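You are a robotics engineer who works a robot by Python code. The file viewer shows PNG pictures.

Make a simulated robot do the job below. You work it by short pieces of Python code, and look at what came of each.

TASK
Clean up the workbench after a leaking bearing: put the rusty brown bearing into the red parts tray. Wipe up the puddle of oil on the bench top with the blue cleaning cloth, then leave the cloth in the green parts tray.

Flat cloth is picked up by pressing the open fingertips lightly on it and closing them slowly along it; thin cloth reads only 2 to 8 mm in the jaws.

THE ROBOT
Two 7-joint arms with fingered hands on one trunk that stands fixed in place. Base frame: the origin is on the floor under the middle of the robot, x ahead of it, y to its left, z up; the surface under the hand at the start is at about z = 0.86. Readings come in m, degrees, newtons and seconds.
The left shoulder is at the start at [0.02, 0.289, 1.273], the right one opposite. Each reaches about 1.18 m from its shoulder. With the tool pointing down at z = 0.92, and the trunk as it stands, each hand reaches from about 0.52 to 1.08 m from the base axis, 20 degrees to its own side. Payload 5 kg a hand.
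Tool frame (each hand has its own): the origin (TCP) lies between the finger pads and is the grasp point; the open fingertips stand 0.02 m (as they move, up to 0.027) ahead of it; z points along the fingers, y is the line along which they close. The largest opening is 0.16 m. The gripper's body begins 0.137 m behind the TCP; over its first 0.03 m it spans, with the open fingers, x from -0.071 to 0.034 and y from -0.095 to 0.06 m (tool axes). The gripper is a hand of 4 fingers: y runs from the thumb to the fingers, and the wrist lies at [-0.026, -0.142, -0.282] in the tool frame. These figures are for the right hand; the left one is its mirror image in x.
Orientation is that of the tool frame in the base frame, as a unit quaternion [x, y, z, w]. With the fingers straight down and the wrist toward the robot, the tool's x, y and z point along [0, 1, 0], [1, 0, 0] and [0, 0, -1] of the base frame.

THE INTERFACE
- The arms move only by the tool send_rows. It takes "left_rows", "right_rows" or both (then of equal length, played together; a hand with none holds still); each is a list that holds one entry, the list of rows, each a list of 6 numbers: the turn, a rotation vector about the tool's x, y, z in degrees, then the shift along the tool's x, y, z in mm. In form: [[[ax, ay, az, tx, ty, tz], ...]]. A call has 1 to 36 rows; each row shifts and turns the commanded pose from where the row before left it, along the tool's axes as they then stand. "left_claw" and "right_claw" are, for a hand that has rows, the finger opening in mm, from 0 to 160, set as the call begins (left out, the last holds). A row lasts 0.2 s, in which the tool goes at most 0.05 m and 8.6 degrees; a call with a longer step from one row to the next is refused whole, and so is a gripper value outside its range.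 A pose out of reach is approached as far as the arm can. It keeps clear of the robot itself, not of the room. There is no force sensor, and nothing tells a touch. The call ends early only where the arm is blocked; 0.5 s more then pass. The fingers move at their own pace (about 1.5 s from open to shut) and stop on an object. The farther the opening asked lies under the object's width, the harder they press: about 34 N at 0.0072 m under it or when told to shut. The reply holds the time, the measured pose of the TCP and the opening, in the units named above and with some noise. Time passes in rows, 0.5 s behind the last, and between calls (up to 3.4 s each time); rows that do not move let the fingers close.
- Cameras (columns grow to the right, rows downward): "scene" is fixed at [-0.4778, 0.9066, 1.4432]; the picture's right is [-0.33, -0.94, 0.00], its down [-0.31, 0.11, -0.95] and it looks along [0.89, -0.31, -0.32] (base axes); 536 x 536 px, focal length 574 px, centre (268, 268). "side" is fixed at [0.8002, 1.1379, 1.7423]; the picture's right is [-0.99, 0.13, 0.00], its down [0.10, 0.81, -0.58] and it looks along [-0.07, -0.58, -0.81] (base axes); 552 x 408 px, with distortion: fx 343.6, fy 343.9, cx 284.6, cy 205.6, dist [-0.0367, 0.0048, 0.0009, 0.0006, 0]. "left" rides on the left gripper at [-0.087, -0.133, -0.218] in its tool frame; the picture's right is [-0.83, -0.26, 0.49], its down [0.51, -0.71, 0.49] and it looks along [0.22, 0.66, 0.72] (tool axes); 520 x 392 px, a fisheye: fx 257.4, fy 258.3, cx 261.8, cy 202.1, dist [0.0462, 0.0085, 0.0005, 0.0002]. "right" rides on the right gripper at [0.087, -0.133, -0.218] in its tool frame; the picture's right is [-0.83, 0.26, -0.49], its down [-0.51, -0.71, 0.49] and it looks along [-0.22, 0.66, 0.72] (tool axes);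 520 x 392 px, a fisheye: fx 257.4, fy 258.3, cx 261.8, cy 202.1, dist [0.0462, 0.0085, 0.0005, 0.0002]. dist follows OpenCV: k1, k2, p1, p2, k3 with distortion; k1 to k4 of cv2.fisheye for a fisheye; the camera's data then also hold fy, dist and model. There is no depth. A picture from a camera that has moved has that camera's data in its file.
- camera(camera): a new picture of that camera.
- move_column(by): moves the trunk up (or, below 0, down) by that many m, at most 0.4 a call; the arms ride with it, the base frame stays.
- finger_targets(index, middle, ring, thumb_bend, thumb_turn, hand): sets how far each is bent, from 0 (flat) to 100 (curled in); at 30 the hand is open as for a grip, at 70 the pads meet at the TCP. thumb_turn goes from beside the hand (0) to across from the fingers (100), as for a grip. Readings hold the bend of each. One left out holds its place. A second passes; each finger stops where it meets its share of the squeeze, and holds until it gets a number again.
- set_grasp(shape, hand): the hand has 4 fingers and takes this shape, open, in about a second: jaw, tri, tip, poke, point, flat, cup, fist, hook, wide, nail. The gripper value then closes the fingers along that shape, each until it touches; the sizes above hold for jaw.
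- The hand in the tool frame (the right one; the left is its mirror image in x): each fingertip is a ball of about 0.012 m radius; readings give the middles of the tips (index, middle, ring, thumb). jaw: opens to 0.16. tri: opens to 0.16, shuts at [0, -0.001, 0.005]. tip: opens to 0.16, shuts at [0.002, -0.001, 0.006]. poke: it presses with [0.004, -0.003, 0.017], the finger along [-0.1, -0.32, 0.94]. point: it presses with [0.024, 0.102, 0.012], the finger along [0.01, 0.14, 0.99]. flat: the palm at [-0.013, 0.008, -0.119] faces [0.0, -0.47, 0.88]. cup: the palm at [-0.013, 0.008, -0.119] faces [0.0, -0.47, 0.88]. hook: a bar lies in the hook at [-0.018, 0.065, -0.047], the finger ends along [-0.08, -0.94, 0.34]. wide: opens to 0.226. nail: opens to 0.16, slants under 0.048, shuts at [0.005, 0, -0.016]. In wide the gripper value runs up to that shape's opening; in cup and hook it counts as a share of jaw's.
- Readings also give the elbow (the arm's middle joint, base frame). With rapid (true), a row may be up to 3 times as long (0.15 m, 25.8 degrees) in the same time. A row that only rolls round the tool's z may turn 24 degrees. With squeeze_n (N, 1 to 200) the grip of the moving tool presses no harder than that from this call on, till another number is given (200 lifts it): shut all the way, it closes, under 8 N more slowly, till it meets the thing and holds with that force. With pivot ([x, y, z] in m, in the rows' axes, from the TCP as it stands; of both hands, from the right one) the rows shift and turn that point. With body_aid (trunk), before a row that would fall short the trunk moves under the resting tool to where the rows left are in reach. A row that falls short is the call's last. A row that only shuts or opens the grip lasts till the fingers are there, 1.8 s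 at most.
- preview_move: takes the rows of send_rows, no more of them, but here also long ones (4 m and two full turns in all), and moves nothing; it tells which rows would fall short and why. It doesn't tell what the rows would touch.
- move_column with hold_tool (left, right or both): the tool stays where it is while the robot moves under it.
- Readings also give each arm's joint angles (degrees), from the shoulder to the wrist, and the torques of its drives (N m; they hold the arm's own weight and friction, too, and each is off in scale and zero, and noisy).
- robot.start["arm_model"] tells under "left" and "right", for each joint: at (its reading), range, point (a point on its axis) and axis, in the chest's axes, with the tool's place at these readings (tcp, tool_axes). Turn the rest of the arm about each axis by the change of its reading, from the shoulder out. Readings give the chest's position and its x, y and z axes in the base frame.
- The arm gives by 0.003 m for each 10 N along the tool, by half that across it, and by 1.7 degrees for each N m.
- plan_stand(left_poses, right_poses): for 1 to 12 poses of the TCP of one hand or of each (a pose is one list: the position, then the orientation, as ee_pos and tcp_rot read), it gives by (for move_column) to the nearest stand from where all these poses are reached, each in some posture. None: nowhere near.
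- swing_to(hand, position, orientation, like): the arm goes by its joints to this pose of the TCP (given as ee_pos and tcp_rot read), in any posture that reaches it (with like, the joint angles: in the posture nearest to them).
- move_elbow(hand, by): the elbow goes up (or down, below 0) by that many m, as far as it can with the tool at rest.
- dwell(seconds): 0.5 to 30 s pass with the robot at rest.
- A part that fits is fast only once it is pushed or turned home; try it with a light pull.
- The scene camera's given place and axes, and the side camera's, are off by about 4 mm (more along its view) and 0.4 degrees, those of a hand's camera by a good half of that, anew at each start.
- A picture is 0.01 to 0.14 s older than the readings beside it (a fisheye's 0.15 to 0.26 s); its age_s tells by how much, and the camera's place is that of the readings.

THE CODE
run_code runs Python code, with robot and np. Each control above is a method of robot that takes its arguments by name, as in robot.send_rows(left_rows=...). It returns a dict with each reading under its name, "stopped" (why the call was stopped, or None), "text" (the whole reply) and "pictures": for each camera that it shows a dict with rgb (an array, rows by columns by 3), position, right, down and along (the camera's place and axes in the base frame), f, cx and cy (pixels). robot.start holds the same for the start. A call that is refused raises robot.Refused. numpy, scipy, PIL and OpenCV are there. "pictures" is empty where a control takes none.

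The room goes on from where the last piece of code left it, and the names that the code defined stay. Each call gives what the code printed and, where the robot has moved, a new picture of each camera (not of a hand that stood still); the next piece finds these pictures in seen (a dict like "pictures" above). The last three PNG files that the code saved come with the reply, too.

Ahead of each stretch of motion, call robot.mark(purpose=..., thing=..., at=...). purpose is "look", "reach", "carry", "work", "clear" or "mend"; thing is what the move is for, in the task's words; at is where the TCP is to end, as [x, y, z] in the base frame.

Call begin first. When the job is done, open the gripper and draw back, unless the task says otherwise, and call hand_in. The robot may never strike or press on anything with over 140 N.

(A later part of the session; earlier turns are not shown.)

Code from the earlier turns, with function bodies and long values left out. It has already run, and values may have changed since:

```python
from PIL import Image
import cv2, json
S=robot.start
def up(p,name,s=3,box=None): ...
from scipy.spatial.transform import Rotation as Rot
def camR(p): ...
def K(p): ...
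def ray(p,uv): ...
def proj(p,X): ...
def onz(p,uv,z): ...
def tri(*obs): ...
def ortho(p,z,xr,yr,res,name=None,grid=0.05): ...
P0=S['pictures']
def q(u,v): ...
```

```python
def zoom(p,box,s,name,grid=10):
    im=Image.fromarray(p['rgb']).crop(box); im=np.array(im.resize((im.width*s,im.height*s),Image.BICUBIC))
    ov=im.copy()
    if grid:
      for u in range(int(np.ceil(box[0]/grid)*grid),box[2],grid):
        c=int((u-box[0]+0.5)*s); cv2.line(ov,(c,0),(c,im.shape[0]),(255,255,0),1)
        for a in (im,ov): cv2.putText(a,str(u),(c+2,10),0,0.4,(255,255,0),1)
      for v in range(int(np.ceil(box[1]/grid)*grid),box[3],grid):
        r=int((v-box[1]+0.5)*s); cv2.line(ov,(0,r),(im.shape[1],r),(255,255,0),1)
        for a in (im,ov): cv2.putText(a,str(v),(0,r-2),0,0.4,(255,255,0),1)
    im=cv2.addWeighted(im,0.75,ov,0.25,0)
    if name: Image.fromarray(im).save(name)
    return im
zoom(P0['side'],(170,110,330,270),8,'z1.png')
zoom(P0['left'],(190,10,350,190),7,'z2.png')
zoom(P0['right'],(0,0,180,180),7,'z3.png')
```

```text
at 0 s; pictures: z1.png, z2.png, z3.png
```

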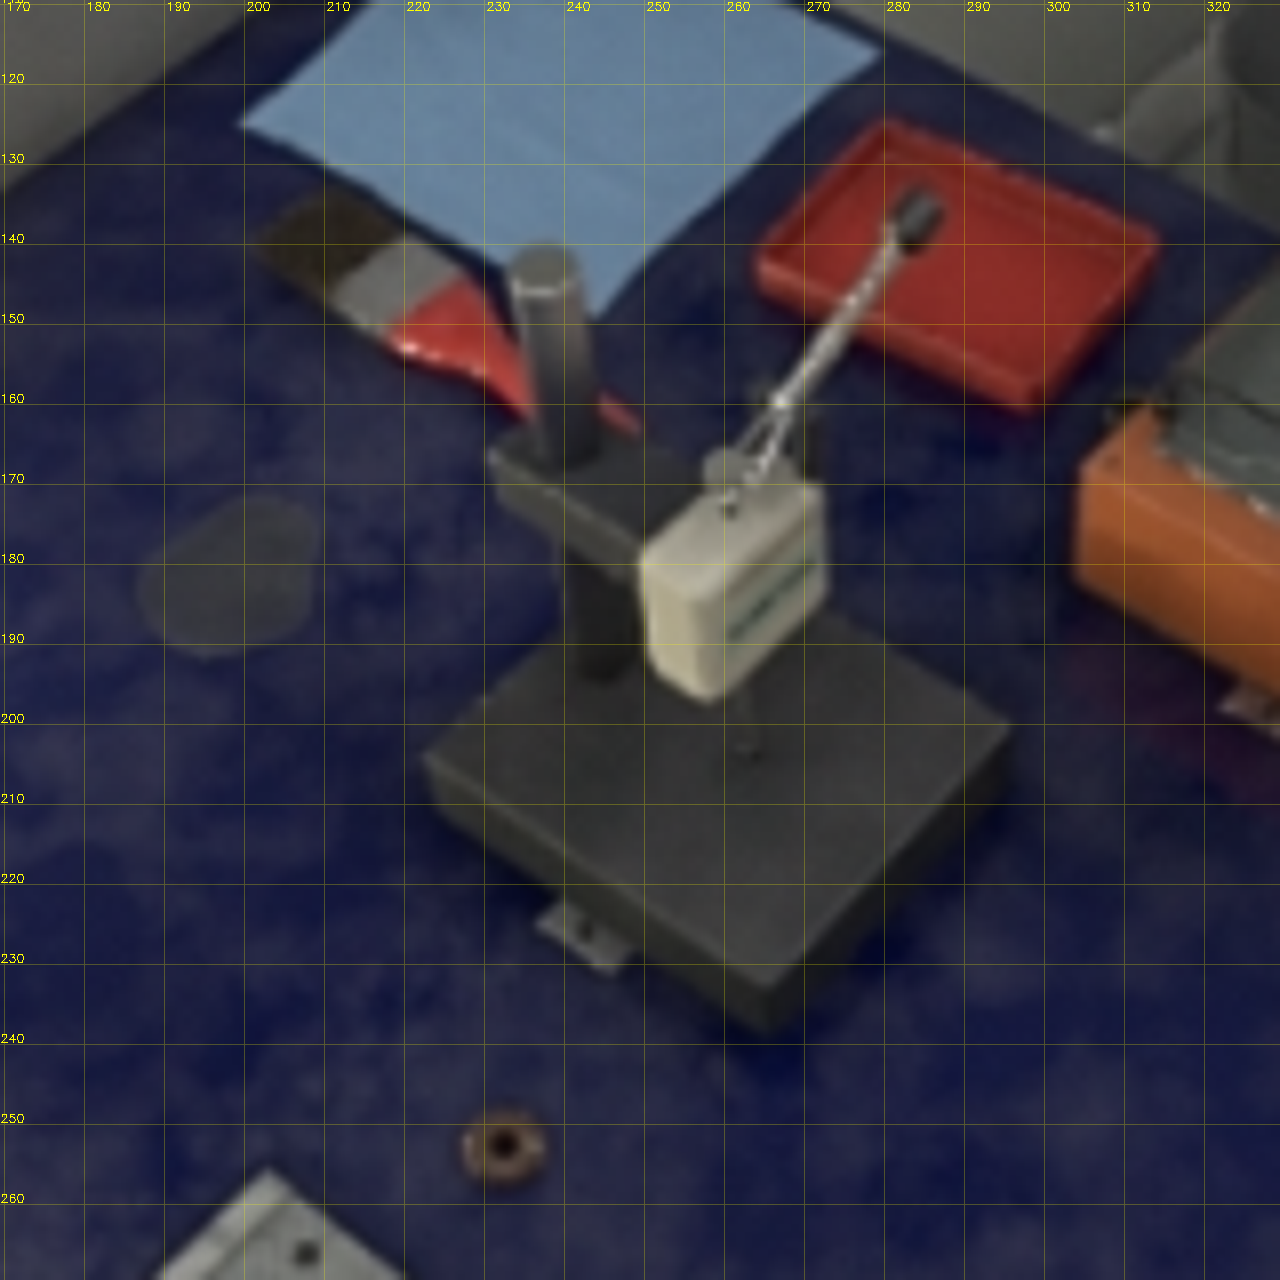

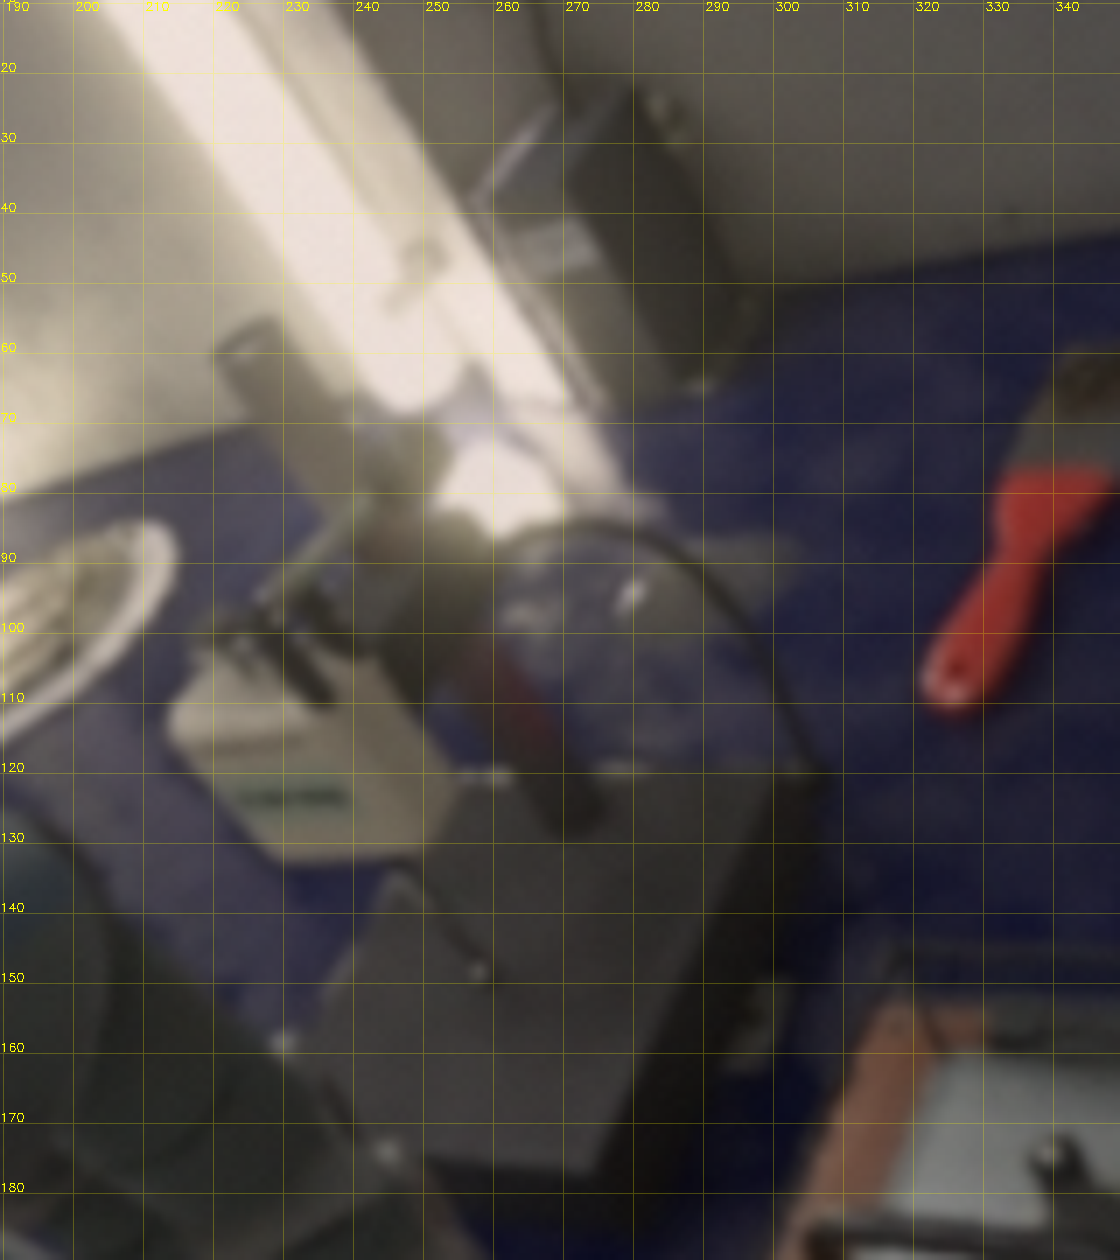

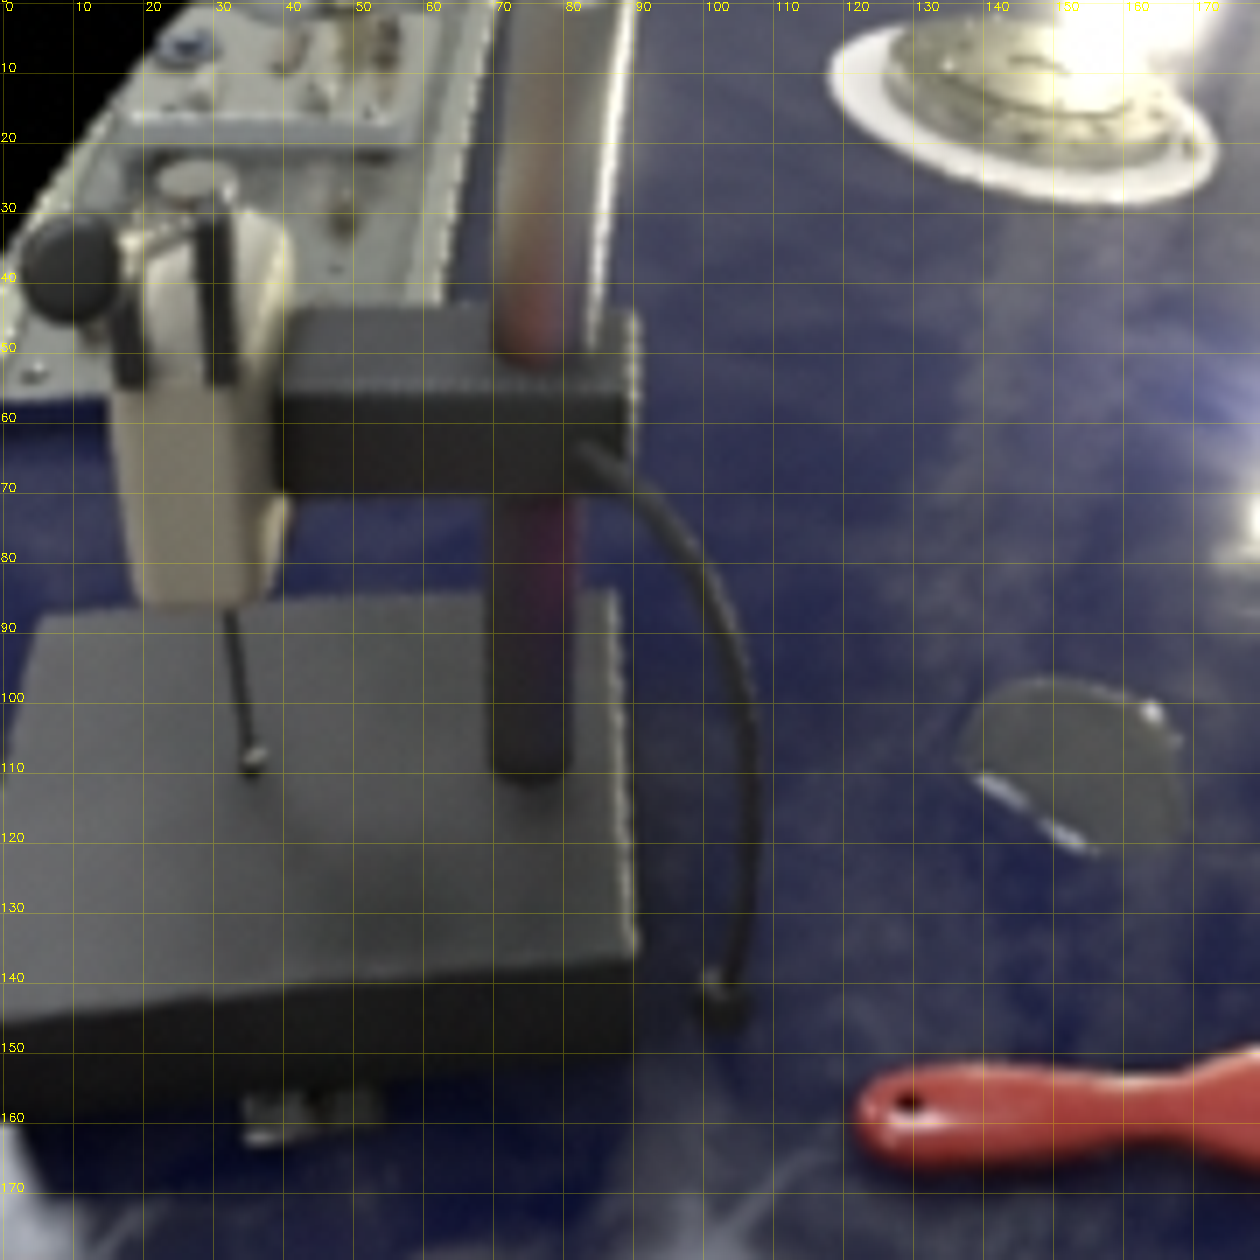

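```python
sd,sc,lf,rt=P0['side'],P0['scene'],P0['left'],P0['right']
print('col top',tri((sd,(237.5,143)),(lf,(224.5,58))))
print('col base',tri((sd,(245,192)),(lf,(271,127)),(rt,(75,109))))
print('knob',tri((sd,(284,137)),(rt,(9,38))))
print('head top',tri((sd,(260.5,168)),(rt,(27.5,25)),(lf,(221,99))))
print('probe',tri((sd,(263,203)),(rt,(35,108)),(lf,(258,148.5)),(sc,q(724,908))))
print('base corner front',tri((sd,(265.5,232.5)),(sc,q(604,930))))
print('base corner right',tri((sd,(295.5,200.5)),(sc,q(768,964)),(lf,(274,177))))
print('base corner back-left',tri((sd,(222.5,204.5)),(rt,(87,84))))
print('base corner back-right',tri((lf,(303,119)),(rt,(90,136))))
print('cable foot',onz(rt,(102,144),0.86))
print('cable top',tri((lf,(258,88)),(rt,(83,64))))
print('cable mid',tri((lf,(290,93)),(rt,(106,100))))
print('red',tri((sd,(280,124.5)),(rt,q(531,803)),(lf,q(1257,285)),(sc,q(1175,923))))
print('red',tri((sd,(314,139.5)),(rt,q(258,914)),(lf,q(1260,437))))
print('red',tri((sd,(264,142.5)),(rt,q(452,628)),(lf,q(1112,293))))
print('red',tri((sd,(298,157.5)),(rt,q(191,702)),(lf,q(1095,433))))
print('green',tri((sd,q(790,853)),(sc,q(422,961))))
print('green',tri((sd,q(912,868)),(sc,q(404,1019))))
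print('green',tri((sd,q(890,1048)),(sc,q(196,1023))))
print('green',tri((sd,q(758,1022)),(sc,q(232,964))))
print('hood',tri((lf,q(1120,648)),(sc,q(1030,962))))
print('hood',tri((lf,q(1168,455)),(sc,q(1079,908))))
print('hood handle',tri((lf,q(1070,572)),(sc,q(1003,912))))
print('lampbox',tri((sd,q(410,440)),(rt,q(680,152)),(lf,q(815,115))))
print('plate corner',tri((sd,q(612,771)),(sc,q(513,882))),tri((sd,q(747,879)),(sc,q(405,946))))
print(robot.plan_stand.__doc__, robot.preview_move.__doc__)
print([m for m in dir(robot) if not m.startswith('_')])
```

```text
col top (array([0.8382, 0.4788, 1.112 ]), [array([0. , 0.1]), array([-0. , -0.1])])
col base (array([0.8383, 0.4791, 0.9019]), [array([0. , 0.7]), array([ 1.6, -0.6]), array([-0.9, -1.4])])
knob (array([0.7139, 0.4592, 1.0999]), [array([0.1, 0. ]), array([ 0.1, -0.1])])
head top (array([0.786 , 0.5297, 1.0643]), [array([-0.2,  0. ]), array([-0.6,  0.8]), array([-0.3, -0.4])])
probe (array([0.7869, 0.5322, 0.9055]), [array([0.1, 1.1]), array([-0.3,  0. ]), array([1.2, 0.1]), array([ 0.1, -1.5])])
base corner front (array([0.7891, 0.6306, 0.8971]), [array([0.2, 1.2]), array([ 1.1, -0.8])])
base corner right (array([0.6871, 0.5276, 0.896 ]), [array([0.2, 0.8]), array([-0.2, -1.3]), array([1.2, 0.2])])
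base corner back-left (array([0.9091, 0.5133, 0.8995]), [array([-0.1, -0.1]), array([-0.2,  0.1])])
base corner back-right (array([0.8055, 0.4084, 0.8976]), [array([-0.6, -0.3]), array([-0.,  1.])])
cable foot [0.8326 0.4014 0.86  ]
cable top (array([0.8355, 0.4567, 1.0109]), [array([0.7, 0.5]), array([ 0.1, -1.2])])
cable mid (array([0.8371, 0.4028, 0.9601]), [array([-1.2, -0.8]), array([-0.2,  2.1])])
red (array([0.6924, 0.161 , 0.8782]), [array([-0.3,  0.8]), array([0. , 1.9]), array([-0.3,  0.5]), array([ 0.3, -1.6])])
red (array([0.5798, 0.2524, 0.8781]), [array([-0.1,  0.2]), array([-0.6,  0.2]), array([ 0.4, -0.5])])
red (array([0.7593, 0.2465, 0.8823]), [array([-0.2, -0.3]), array([-0.4, -0.8]), array([0.6, 0.5])])
red (array([0.649 , 0.3352, 0.8814]), [array([0.3, 0.1]), array([ 0.4, -1.2]), array([0.5, 0.1])])
green (array([0.8109, 0.7758, 0.8807]), [array([0.1, 0.6]), array([ 0.5, -0.3])])
green (array([0.7063, 0.8031, 0.8818]), [array([0.1, 0.3]), array([ 0.3, -0.2])])
green (array([0.7476, 0.9486, 0.8827]), [array([0. , 0.1]), array([ 0., -0.])])
green (array([0.8496, 0.9178, 0.8831]), [array([0.2, 1.1]), array([ 1. , -0.4])])
hood (array([0.4583, 0.4189, 0.9748]), [array([-0.3, -0. ]), array([0.1, 0. ])])
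hood (array([0.5314, 0.3449, 0.9751]), [array([ 0.4, -0. ]), array([-0.3, -0. ])])
hood handle (array([0.4898, 0.4229, 0.9983]), [array([-1.5, -0.1]), array([0.9, 0.3])])
lampbox (array([1.1591, 0.3243, 0.9894]), [array([-0.3,  0.4]), array([-1.8,  1.5]), array([-0.2, -1.9])])
plate corner (array([0.9683, 0.6738, 0.8772]), [array([0.1, 0.9]), array([ 0.7, -0.5])]) (array([0.8509, 0.7884, 0.8765]), [array([-0.2, -1.1]), array([-1.1,  0.6])])
None None
['Refused', 'start']
at 0 s; pictures: none, as the robot has not moved
```

```python
for nm,p,uv in [('scene skirt',sc,q(1250,1505)),('scene skirt',sc,q(1500,1590)),('side skirt',sd,q(1350,535)),('side skirt',sd,q(1650,705)),('side sk',sd,q(935,400)),('right sk',rt,q(645,925)),('right sk',rt,q(745,1170)),('left sk',lf,q(1350,545)),('left sk',lf,q(1555,570))]:
    X=onz(p,uv,0.0); print(nm,X,'x-y',round(X[0]-X[1],3),'x+y',round(X[0]+X[1],3))
for nm,p,uv in [('panel',sd,q(680,287)),('panel',sd,q(440,455)),('panel',sd,q(10,772)),('panel',sc,q(1280,842)),('panel',sc,q(1325,850)),('panel',rt,q(760,390))]:
    X=onz(p,uv,0.86); print(nm,X,'x-y',round(X[0]-X[1],3),'x+y',round(X[0]+X[1],3))
print('shelf', tri((sc,q(1275,397)),(rt,q(1432,282))), tri((sc,q(1134,391)),(rt,q(1258,97))))
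AM=S['arm_model']
def fk(side,qd,rd=None):
    m=AM[side]; rd=rd or LAST
    C=np.array(rd['chest axes']).T; c=np.array(rd['chest position'])
    R=np.eye(3); t=np.zeros(3); pts=[]
    for i in range(7):
        p=np.array(m['point'][i]); a=np.array(m['axis'][i]); a=a/np.linalg.norm(a)
        pts.append(R@p+t)
        Ri=Rot.from_rotvec(a*np.radians(qd[i]-m['at'][i])).as_matrix()
        t=R@(p-Ri@p)+t; R=R@Ri
    T=R@np.array(m['tcp'])+t; A=R@np.array(m['tool_axes']).T
    return C@T+c, C@A, np.array(pts)@C.T+c
LAST=S
print(fk('left',S['left_joint angles']))
def ori(yaw,tilt=0,roll=0):
    # yaw about base z; tilt>0 leans the wrist back toward the robot; roll about the closing axis
    R0=np.array([[0,1,0],[1,0,0],[0,0,-1.]]).T
    return Rot.from_euler('z',yaw,degrees=True)*Rot.from_euler('y',-tilt,degrees=True)*Rot.from_euler('x',roll,degrees=True)*Rot.from_matrix(R0)
print(ori(0).as_quat(), ori(0,15).apply([0.026,-0.142,-0.282]), ori(0,0,10).apply([0.026,-0.142,-0.282]))
def pose(p,R): return list(map(float,p))+list(map(float,R.as_quat()))
for yaw in (0,-5,-10,-15,-20):
    r=robot.plan_stand(left_poses=[pose([0.888,0.665,0.86],ori(yaw))]); print(yaw,r['text'])
for yaw,t in ((20,0),(20,10),(20,15),(20,20)):
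    r=robot.plan_stand(left_poses=[pose([1.04,0.40,0.875],ori(yaw,t))]); print(yaw,t,r['text'])
```

```text
scene skirt [ 0.9107 -0.1395  0.    ] x-y 1.05 x+y 0.771
scene skirt [ 0.704  -0.3263  0.    ] x-y 1.03 x+y 0.378
side skirt [-0.4791 -0.178   0.    ] x-y -0.301 x+y -0.657
side skirt [-0.9057  0.3195  0.    ] x-y -1.225 x+y -0.586
side sk [ 0.3618 -0.7192 -0.    ] x-y 1.081 x+y -0.357
right sk [ 0.9144 -0.1548  0.    ] x-y 1.069 x+y 0.76
right sk [ 0.5845 -0.4619  0.    ] x-y 1.046 x+y 0.123
left sk [ 0.8837 -0.1791  0.    ] x-y 1.063 x+y 0.705
left sk [ 0.6225 -0.452   0.    ] x-y 1.074 x+y 0.17
panel [ 0.886  -0.0702  0.86  ] x-y 0.956 x+y 0.816
panel [1.1805 0.2131 0.86  ] x-y 0.967 x+y 1.394
panel [1.5581 0.59   0.86  ] x-y 0.968 x+y 2.148
panel [ 0.8657 -0.0608  0.86  ] x-y 0.927 x+y 0.805
panel [ 0.8319 -0.089   0.86  ] x-y 0.921 x+y 0.743
panel [1.1241 0.1564 0.86  ] x-y 0.968 x+y 1.281
shelf (array([ 0.8842, -0.0249,  1.2871]), [array([ 0.5, -0.1]), array([-0.7, -0.7])]) (array([1.002 , 0.052 , 1.2866]), [array([ 0.6, -0.9]), array([-1.8,  0.4])])
(array([0.4323, 0.5435, 1.0603]), array([[-0.0002,  1.    ,  0.0056],
       [ 1.    ,  0.0002,  0.0022],
       [ 0.0022,  0.0057, -1.    ]]), array([[0.0217, 0.2086, 1.2739],
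       [0.0217, 0.2894, 1.2738],
       [0.044 , 0.3225, 1.4019],
       [0.1196, 0.4233, 1.6905],
       [0.1877, 0.4854, 1.5898],
       [0.2883, 0.5692, 1.3415],
       [0.3216, 0.5694, 1.2977]]))
[0.7071 0.7071 0.     0.    ] [-0.2101  0.026   0.2356] [-0.142  -0.0234  0.2822]
0 by: None
-5 by: None
-10 by: None
-15 by: None
-20 by: None
20 0 by: None
20 10 by: None
20 15 by: -0.1
20 20 by: -0.1
at 0 s; pictures: scene, side
```

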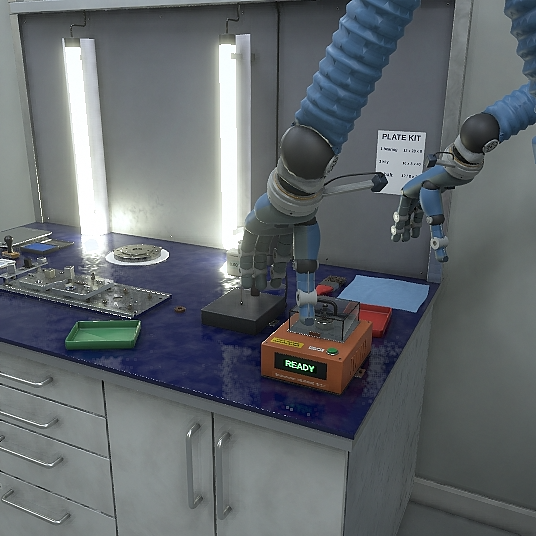

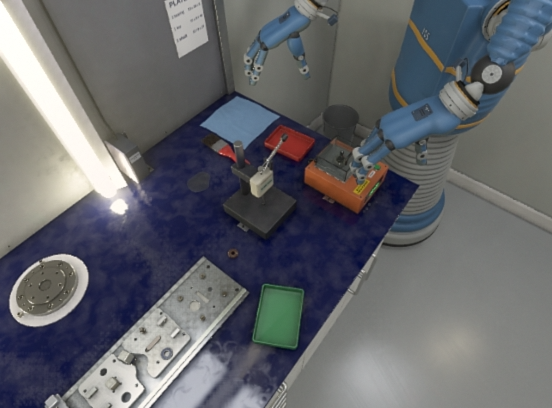

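```python
def cur(side,rd=None):
    rd=rd or LAST
    return np.array(rd[side+'_ee_pos']),Rot.from_quat(rd[side+'_tcp_rot'])
def rows_from(poses,p0,R0):
    rows=[];p=np.array(p0);R=R0
    for p1,R1 in poses:
        rows.append(list(map(float,np.r_[(R.inv()*R1).as_rotvec(degrees=True),R.inv().apply(np.array(p1)-p)*1000])))
        p=np.array(p1);R=R1
    return rows
pL,RL=cur('left');pR,RR=cur('right')
B=np.array([0.888,0.665,0.86])
for yaw,t,ro in [(0,0,0),(-10,0,0),(10,0,0),(20,0,0),(0,5,0),(0,10,0),(-10,10,0),(-10,15,0),(-20,20,0)]:
    R=ori(yaw,t,ro)
    rows=rows_from([([0.7,0.7,1.05],R),(B+[0,0,0.1],R),(B,R)],pL,RL)
    r=robot.preview_move(left_rows=[rows]); print(yaw,t,ro,r['text'])
    print('    ',robot.plan_stand(left_poses=[pose(B,R)])['text'])
print(r.keys())
```

```text
0 0 0 every row is in reach
left fingertips at the last pose, as now bent (base frame): [[0.978, 0.654, 0.86], [0.979, 0.684, 0.859], [0.98, 0.713, 0.865], [0.794, 0.665, 0.862]]
     by: None
-10 0 0 every row is in reach
left fingertips at the last pose, as now bent (base frame): [[0.975, 0.638, 0.86], [0.981, 0.668, 0.859], [0.987, 0.696, 0.865], [0.796, 0.681, 0.862]]
     by: None
10 0 0 every row is in reach
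left fingertips at the last pose, as now bent (base frame): [[0.979, 0.67, 0.86], [0.974, 0.7, 0.859], [0.97, 0.728, 0.865], [0.796, 0.649, 0.861]]
     by: -0.1
20 0 0 every row is in reach
left fingertips at the last pose, as now bent (base frame): [[0.976, 0.686, 0.86], [0.967, 0.714, 0.859], [0.958, 0.742, 0.865], [0.8, 0.633, 0.861]]
     by: -0.1
0 5 0 every row is in reach
left fingertips at the last pose, as now bent (base frame): [[0.978, 0.654, 0.868], [0.979, 0.684, 0.867], [0.98, 0.713, 0.873], [0.795, 0.665, 0.853]]
     by: -0.1
0 10 0 every row is in reach
left fingertips at the last pose, as now bent (base frame): [[0.978, 0.654, 0.876], [0.979, 0.684, 0.875], [0.979, 0.713, 0.881], [0.796, 0.665, 0.845]]
     by: -0.1
-10 10 0 every row is in reach
left fingertips at the last pose, as now bent (base frame): [[0.974, 0.638, 0.876], [0.981, 0.668, 0.875], [0.986, 0.696, 0.881], [0.797, 0.681, 0.845]]
     by: -0.1
-10 15 0 every row is in reach
left fingertips at the last pose, as now bent (base frame): [[0.973, 0.639, 0.884], [0.979, 0.668, 0.883], [0.984, 0.697, 0.889], [0.799, 0.68, 0.838]]
     by: -0.1
-20 20 0 every row is in reach
left fingertips at the last pose, as now bent (base frame): [[0.965, 0.625, 0.891], [0.977, 0.652, 0.891], [0.986, 0.68, 0.897], [0.806, 0.694, 0.83]]
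     by: -0.2
dict_keys(['stopped', 'text', 'every row is in reach', 'left fingertips at the last pose, as now bent (base frame)', 'pictures'])
at 0 s; pictures: scene, side
```

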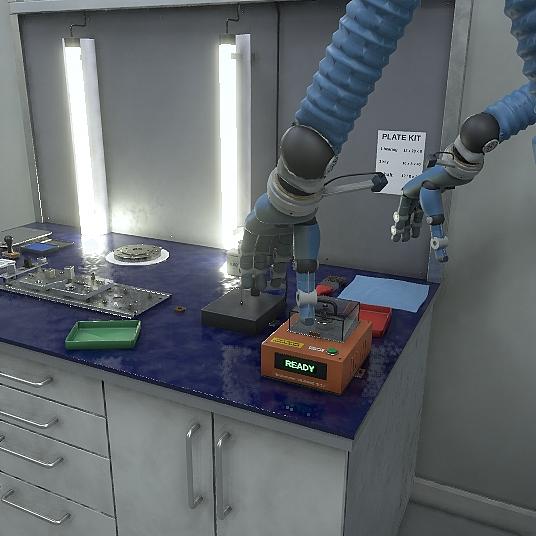

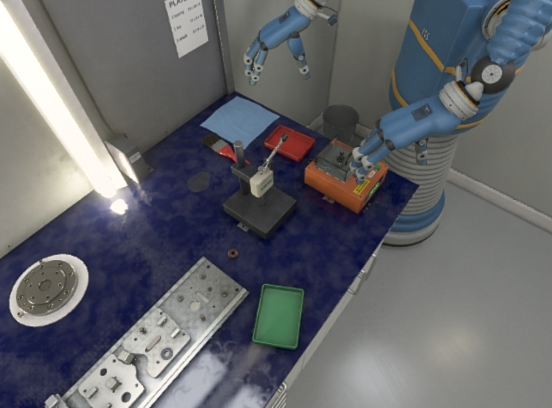

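```python
from scipy.interpolate import CubicSpline, PchipInterpolator
from scipy.spatial.transform import Slerp, RotationSpline
r=robot.preview_move(left_rows=[[[0]*6]],right_rows=[[[0]*6]]); print(r['text'])
print(pL+RL.apply(S['left_fingertips']), pR+RR.apply(S['right_fingertips']))
def path(p0,R0,wps,n=None,vmax=0.042,wmax=7.0,ease=0.25):
    """smooth path through waypoints [(p,R),..]; returns n poses"""
    P=np.array([p0]+[w[0] for w in wps],float); Rs=Rot.concatenate([R0]+[w[1] for w in wps])
    seg=np.array([max(np.linalg.norm(P[i+1]-P[i])/vmax,np.degrees((Rs[i].inv()*Rs[i+1]).magnitude())/wmax,1e-3) for i in range(len(P)-1)])
    s=np.r_[0,np.cumsum(seg)]
    f=PchipInterpolator(s,P) if len(P)>2 else (lambda u: P[0]+np.outer(np.array(u)/s[-1],P[1]-P[0]))
    rv=(Rs*R0.inv()).as_rotvec()
    g=PchipInterpolator(s,rv) if len(P)>2 else (lambda u: np.outer(np.array(u)/s[-1],rv[1]))
    u=np.linspace(0,s[-1],600); X=f(u); Q=Rot.from_rotvec(g(u))*R0
    ds=np.maximum(np.linalg.norm(np.diff(X,axis=0),axis=1)/vmax,np.degrees((Q[:-1].inv()*Q[1:]).magnitude())/wmax)+1e-9
    L=np.r_[0,np.cumsum(ds)]
    if n is None: n=int(np.ceil(L[-1]/(1-ease)))
    t=np.linspace(0,1,2001); v=np.minimum(1,np.minimum(t,1-t)/max(ease,1e-6)); v=0.5-0.5*np.cos(np.pi*v); c=np.cumsum(v); c=(c-c[0])/(c[-1]-c[0])
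    uu=np.interp(np.interp(np.arange(1,n+1)/n,t,c)*L[-1],L,u)
    X=f(uu); Q=Rot.from_rotvec(g(uu))*R0
    return [(X[i],Q[i]) for i in range(n)]
CMD={'left':(pL,RL),'right':(pR,RR)}
def show(r):
    for s_ in ('left','right'):
        if s_+'_ee_pos' in r:
            p,R=cur(s_,r)
            print(s_,p,'cmd err mm',np.round((p-CMD[s_][0])*1000,1),'deg',np.round((R*CMD[s_][1].inv()).as_rotvec(degrees=True),2),'grip',r[s_+'_grip_width'],'\n   q',r[s_+'_joint angles'],'\n   tq',r[s_+'_joint torques'],'elbow',r[s_+'_elbow'])
    print('stopped',r['stopped'],'clock',r['clock'],'chest',r.get('chest position'))
def go(left=None,right=None,preview=False,**kw):
    global LAST
    a={}
    if left is not None: a['left_rows']=[rows_from(left,*CMD['left'])]
    if right is not None: a['right_rows']=[rows_from(right,*CMD['right'])]
    if preview:
        r=robot.preview_move(**a); print(r['text']); return r
    r=robot.send_rows(**a,**kw); LAST=r
    if left is not None: CMD['left']=left[-1]
    if right is not None: CMD['right']=right[-1]
    show(r); return r
for yaw,ex in [(-8,0),(-8,0.01),(-8,0.02),(-8,0.03)]:
    R=ori(yaw); Bx=B+ex*np.array([0.87,0.5,0])
    print(yaw,ex); go(left=path(pL,RL,[([0.70,0.68,1.06],R),(Bx+[0,0,0.1],R),(Bx,R)]),preview=True)
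for tgt,yw in [([0.52,-0.2,1.06],0),([0.48,-0.2,1.06],10),([0.5,-0.15,1.06],10)]:
    go(right=path(pR,RR,[(tgt,ori(yw))]),preview=True)
```

```text
every row is in reach
left fingertips at the last pose, as now bent (base frame): [[0.527, 0.534, 1.051], [0.528, 0.564, 1.05], [0.529, 0.593, 1.056], [0.343, 0.545, 1.053]]
right fingertips at the last pose, as now bent (base frame): [[0.775, 0.11, 1.041], [0.776, 0.08, 1.04], [0.777, 0.051, 1.046], [0.591, 0.099, 1.042]]
[[0.5273 0.5347 1.048 ]
 [0.5296 0.5655 1.0472]
 [0.5298 0.5936 1.0521]
 [0.3438 0.5458 1.0508]] [[0.776  0.1104 1.0388]
 [0.7775 0.0808 1.038 ]
 [0.7784 0.0513 1.0441]
 [0.5914 0.0999 1.0421]]
-8 0
every row is in reach
left fingertips at the last pose, as now bent (base frame): [[0.976, 0.641, 0.86], [0.981, 0.671, 0.859], [0.986, 0.699, 0.865], [0.795, 0.678, 0.862]]
-8 0.01
every row is in reach
left fingertips at the last pose, as now bent (base frame): [[0.984, 0.647, 0.86], [0.99, 0.676, 0.859], [0.995, 0.705, 0.865], [0.804, 0.683, 0.862]]
-8 0.02
left hand would fall short: row 18, 19 (row 18: the arm is stretched; short by 0.02 m and 0.0 degrees; the last pose is in reach with the trunk moved by -0.1 m; with body_aid the robot looks for a place from which the rows are in reach)
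left fingertips at the last pose, as now bent (base frame): [[0.993, 0.651, 0.86], [0.998, 0.681, 0.859], [1.003, 0.709, 0.865], [0.813, 0.688, 0.862]]
-8 0.03
left hand would fall short: row 16, 18, 19 (row 16: the arm is stretched; short by 0.016 m and 0.0 degrees; no clear posture reaches the last pose from here; it does with the tool turned by [18.0, -24.0, 0.0] degrees about the base axes; with body_aid the robot looks for a place from which the rows are in reach)
left fingertips at the last pose, as now bent (base frame): [[1.002, 0.656, 0.86], [1.007, 0.686, 0.859], [1.012, 0.714, 0.865], [0.821, 0.693, 0.862]]
every row is in reach
right fingertips at the last pose, as now bent (base frame): [[0.61, -0.19, 1.055], [0.611, -0.22, 1.054], [0.612, -0.249, 1.06], [0.426, -0.201, 1.057]]
every row is in reach
right fingertips at the last pose, as now bent (base frame): [[0.567, -0.174, 1.055], [0.573, -0.204, 1.054], [0.579, -0.232, 1.06], [0.388, -0.217, 1.056]]
every row is in reach
right fingertips at the last pose, as now bent (base frame): [[0.587, -0.124, 1.055], [0.593, -0.154, 1.054], [0.599, -0.182, 1.06], [0.408, -0.167, 1.057]]
at 0 s; pictures: scene, side
```

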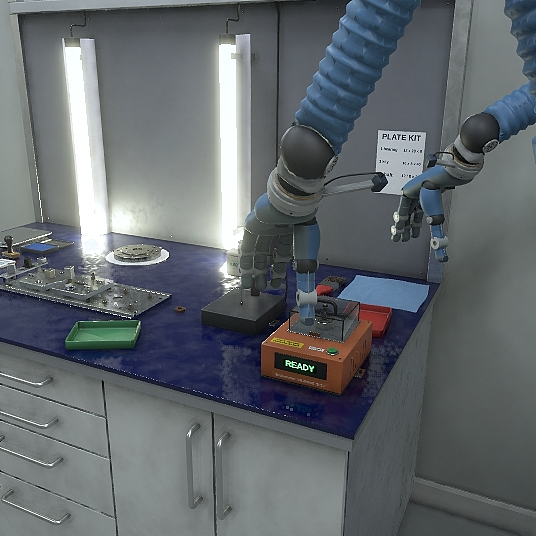

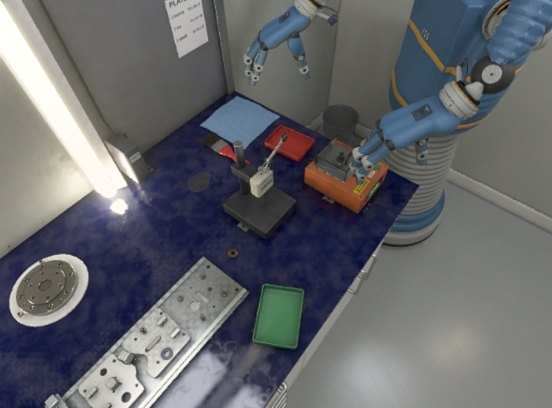

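```python
Rb=ori(-6,1.5)
hov=np.array([0.886,0.665,0.925])
robot.mark(purpose='reach',thing='rusty brown bearing',at=[0.888,0.665,0.86])
r=robot.set_grasp(shape='nail',hand='left'); LAST=r
print(r['left_fingertips'],r['left_bend'],r['left_grip_width'])
lp=path(*CMD['left'],[([0.70,0.675,1.045],ori(-6,1)),([0.85,0.675,0.99],Rb),(hov,Rb)])
rp=path(*CMD['right'],[([0.50,-0.20,1.07],ori(5))],n=len(lp))
print(len(lp))
r=go(left=lp,right=rp,preview=True)
if 'short' not in r['text']:
    r=go(left=lp,right=rp,left_claw=40)
    print(r['left_fingertips'],r['left_bend'],r['left_grip_width'])
```

```text
[[-0.0009, 0.0918, 0.0044], [0.0165, -0.0052, -0.0654], [0.045, -0.0113, -0.0837], [-0.0004, -0.0933, 0.0026]] [30.0, 90.0, 94.0, 30.0, 97.0] 0.1599
18
every row is in reach
left fingertips at the last pose, as now bent (base frame): [[0.976, 0.654, 0.928], [0.88, 0.681, 0.995], [0.875, 0.711, 1.013], [0.793, 0.674, 0.924]]
right fingertips at the last pose, as now bent (base frame): [[0.589, -0.182, 1.065], [0.593, -0.212, 1.064], [0.596, -0.241, 1.07], [0.407, -0.209, 1.067]]
left [0.8843 0.665  0.9311] cmd err mm [-1.7  0.   6.1] deg [ 0.06 -0.29  0.  ] grip 0.0378 
   q [104.6, 18.3, -38.0, 44.0, -103.8, 46.7, 107.1] 
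   tq [50.15, -9.12, -8.25, -19.0, 2.17, -0.87, 0.02] elbow [0.4312, 0.4492, 1.3517]
right [ 0.4997 -0.2011  1.0687] cmd err mm [-0.3 -1.1 -1.3] deg [-0.   -0.   -0.22] grip 0.1598 
   q [153.3, 39.4, 34.6, 142.7, 70.0, 48.6, -83.1] 
   tq [33.02, -8.57, 17.12, -11.12, -2.35, 0.34, 0.16] elbow [0.2057, -0.5584, 1.5801]
stopped None clock 5.9 chest [0.009, 0.0017, 1.2727]
[[-0.0055, 0.0329, -0.0152], [0.0157, -0.0061, -0.0731], [0.0453, -0.0108, -0.0868], [-0.0035, -0.0338, -0.0177]] [70.0, 93.0, 95.0, 45.0, 100.0] 0.0378
at 6 s; pictures: scene, right, left, side
```

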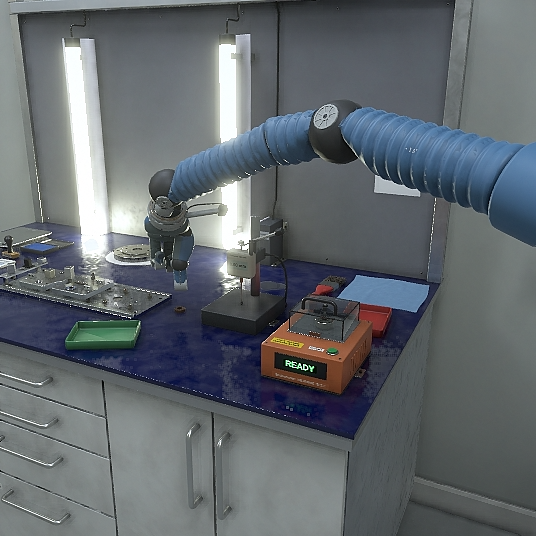

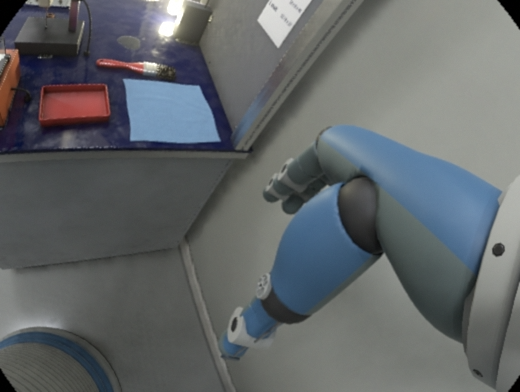

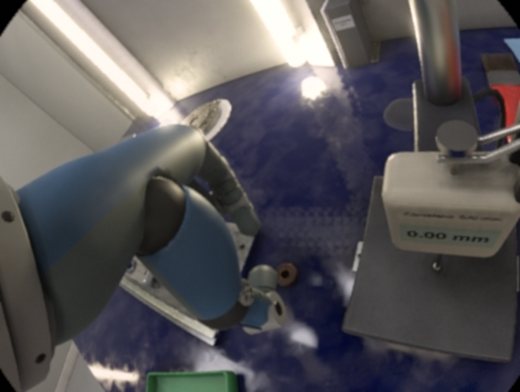

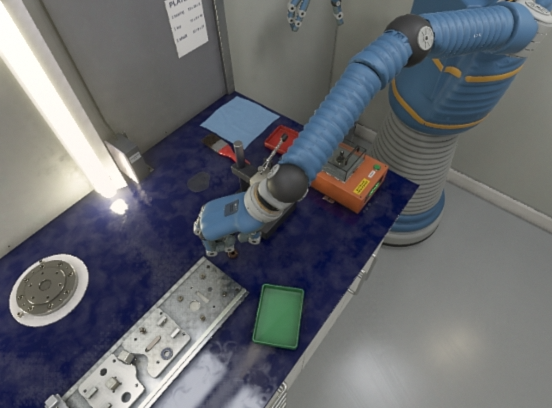

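```python
r=robot.camera(camera='left'); print(r['text']); L1=r['pictures']['left']
print({k:v for k,v in L1.items() if k!='rgb'})
zoom(L1,(220,200,340,340),8,'z1.png')
r2=robot.camera(camera='scene'); sc1=r2['pictures']['scene']
zoom(sc1,(130,180,290,330),8,'z2.png')
r3=robot.camera(camera='side'); sd1=r3['pictures']['side']
zoom(sd1,(180,170,300,280),8,'z3.png')
```

```text
taken
{'position': array([0.737 , 0.5915, 1.1449]), 'right': array([-0.3291, -0.802 , -0.4984]), 'down': array([-0.6371,  0.5782, -0.5099]), 'along': array([ 0.6971,  0.1497, -0.7012]), 'f': 257.4, 'cx': 261.8, 'cy': 202.1, 'fy': 258.3, 'dist': array([0.0462, 0.0085, 0.0005, 0.0002]), 'model': 'fisheye', 'age_s': 0.172}
at 6 s; pictures: z1.png, z2.png, z3.png
```

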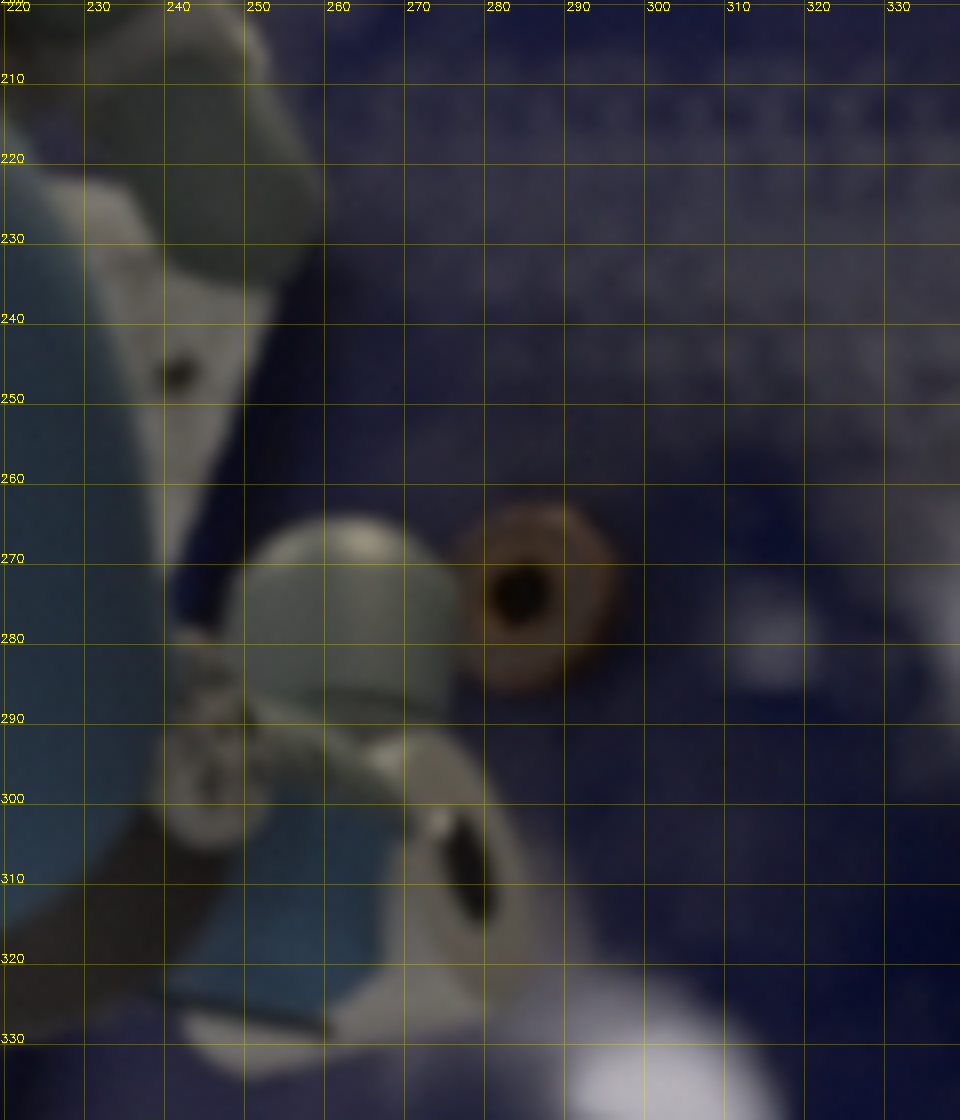

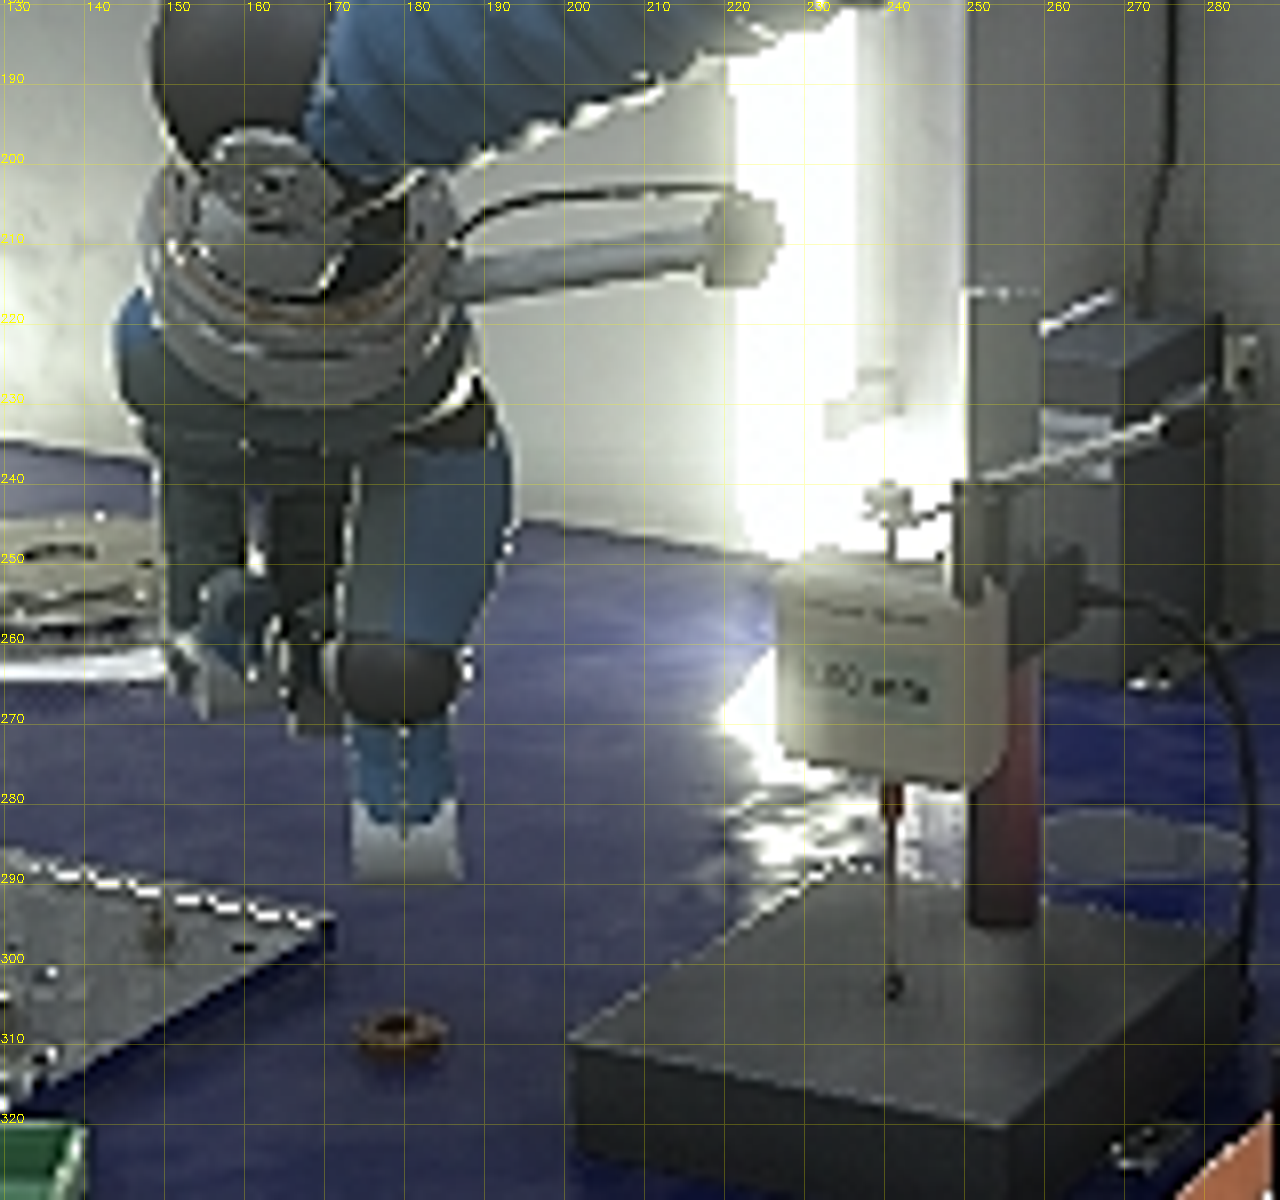

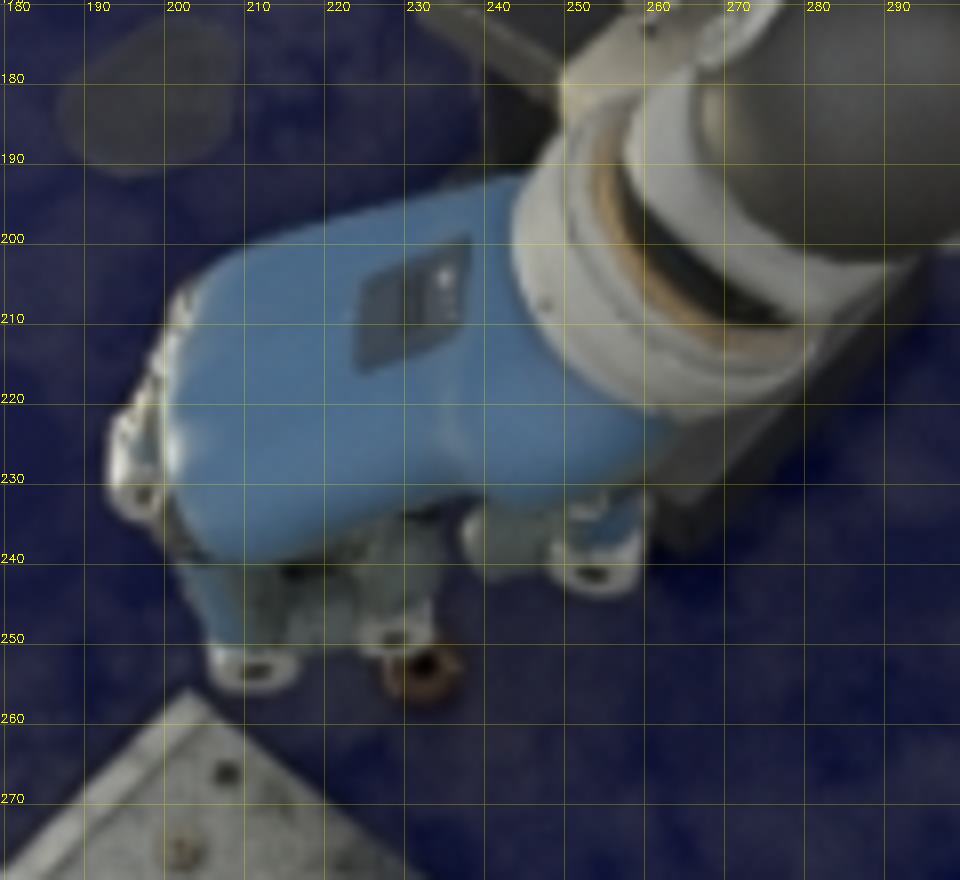

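```python
print(tri((L1,(284.5,273.8)),(sc1,(179.3,307.6)),(sd,(232.4,252.4))))
print(tri((L1,(284.5,273.8)),(sc1,(179.3,307.6))))
print(tri((L1,(284.5,273.8)),(sd,(232.4,252.4))))
for z in (0.864,0.868,0.872): print(z,onz(L1,(284.5,273.8),z),onz(sd,(232.4,252.4),z),onz(sc1,(179.3,307.6),z))
p,R=cur('left'); tips=p+R.apply(LAST['left_fingertips']); print(tips, 'mid',(tips[0]+tips[3])/2)
print(proj(L1,tips)); print(proj(sc1,tips)); print(proj(sd1,tips))
ortho(L1,0.868,(0.84,0.94),(0.615,0.715),0.000125,'z1.png',grid=0.01)
up(L1,'z2.png',3)
```

```text
(array([0.8883, 0.6663, 0.8678]), [array([ 0.2, -0.3]), array([ 0.8, -0.7]), array([0.3, 1.1])])
(array([0.8898, 0.6679, 0.8652]), [array([-0.4,  0. ]), array([0.2, 0.1])])
(array([0.8875, 0.6653, 0.8712]), [array([-0.1, -1. ]), array([0.4, 0.2])])
0.864 [0.8902 0.6677 0.864 ] [0.8893 0.6606 0.864 ] [0.8934 0.6678 0.864 ]
0.868 [0.888  0.6666 0.868 ] [0.8889 0.6628 0.868 ] [0.8839 0.6694 0.868 ]
0.872 [0.8858 0.6655 0.872 ] [0.8885 0.6649 0.872 ] [0.8744 0.6711 0.872 ]
[[0.916  0.6561 0.9473]
 [0.8776 0.6814 1.004 ]
 [0.8756 0.7113 1.0176]
 [0.8498 0.6651 0.9477]] mid [0.8829 0.6606 0.9475]
[[250.2942 224.8415]
 [204.1654 243.2342]
 [168.0332 257.2733]
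 [264.1501 280.6777]]
[[180.4309 274.0362]
 [172.2292 258.4904]
 [159.9145 254.7054]
 [182.0652 282.7021]]
[[218.4795 237.3788]
 [230.4856 232.9135]
 [231.065  240.492 ]
 [243.4132 237.4484]]
at 6 s; pictures: z1.png, z2.png
```

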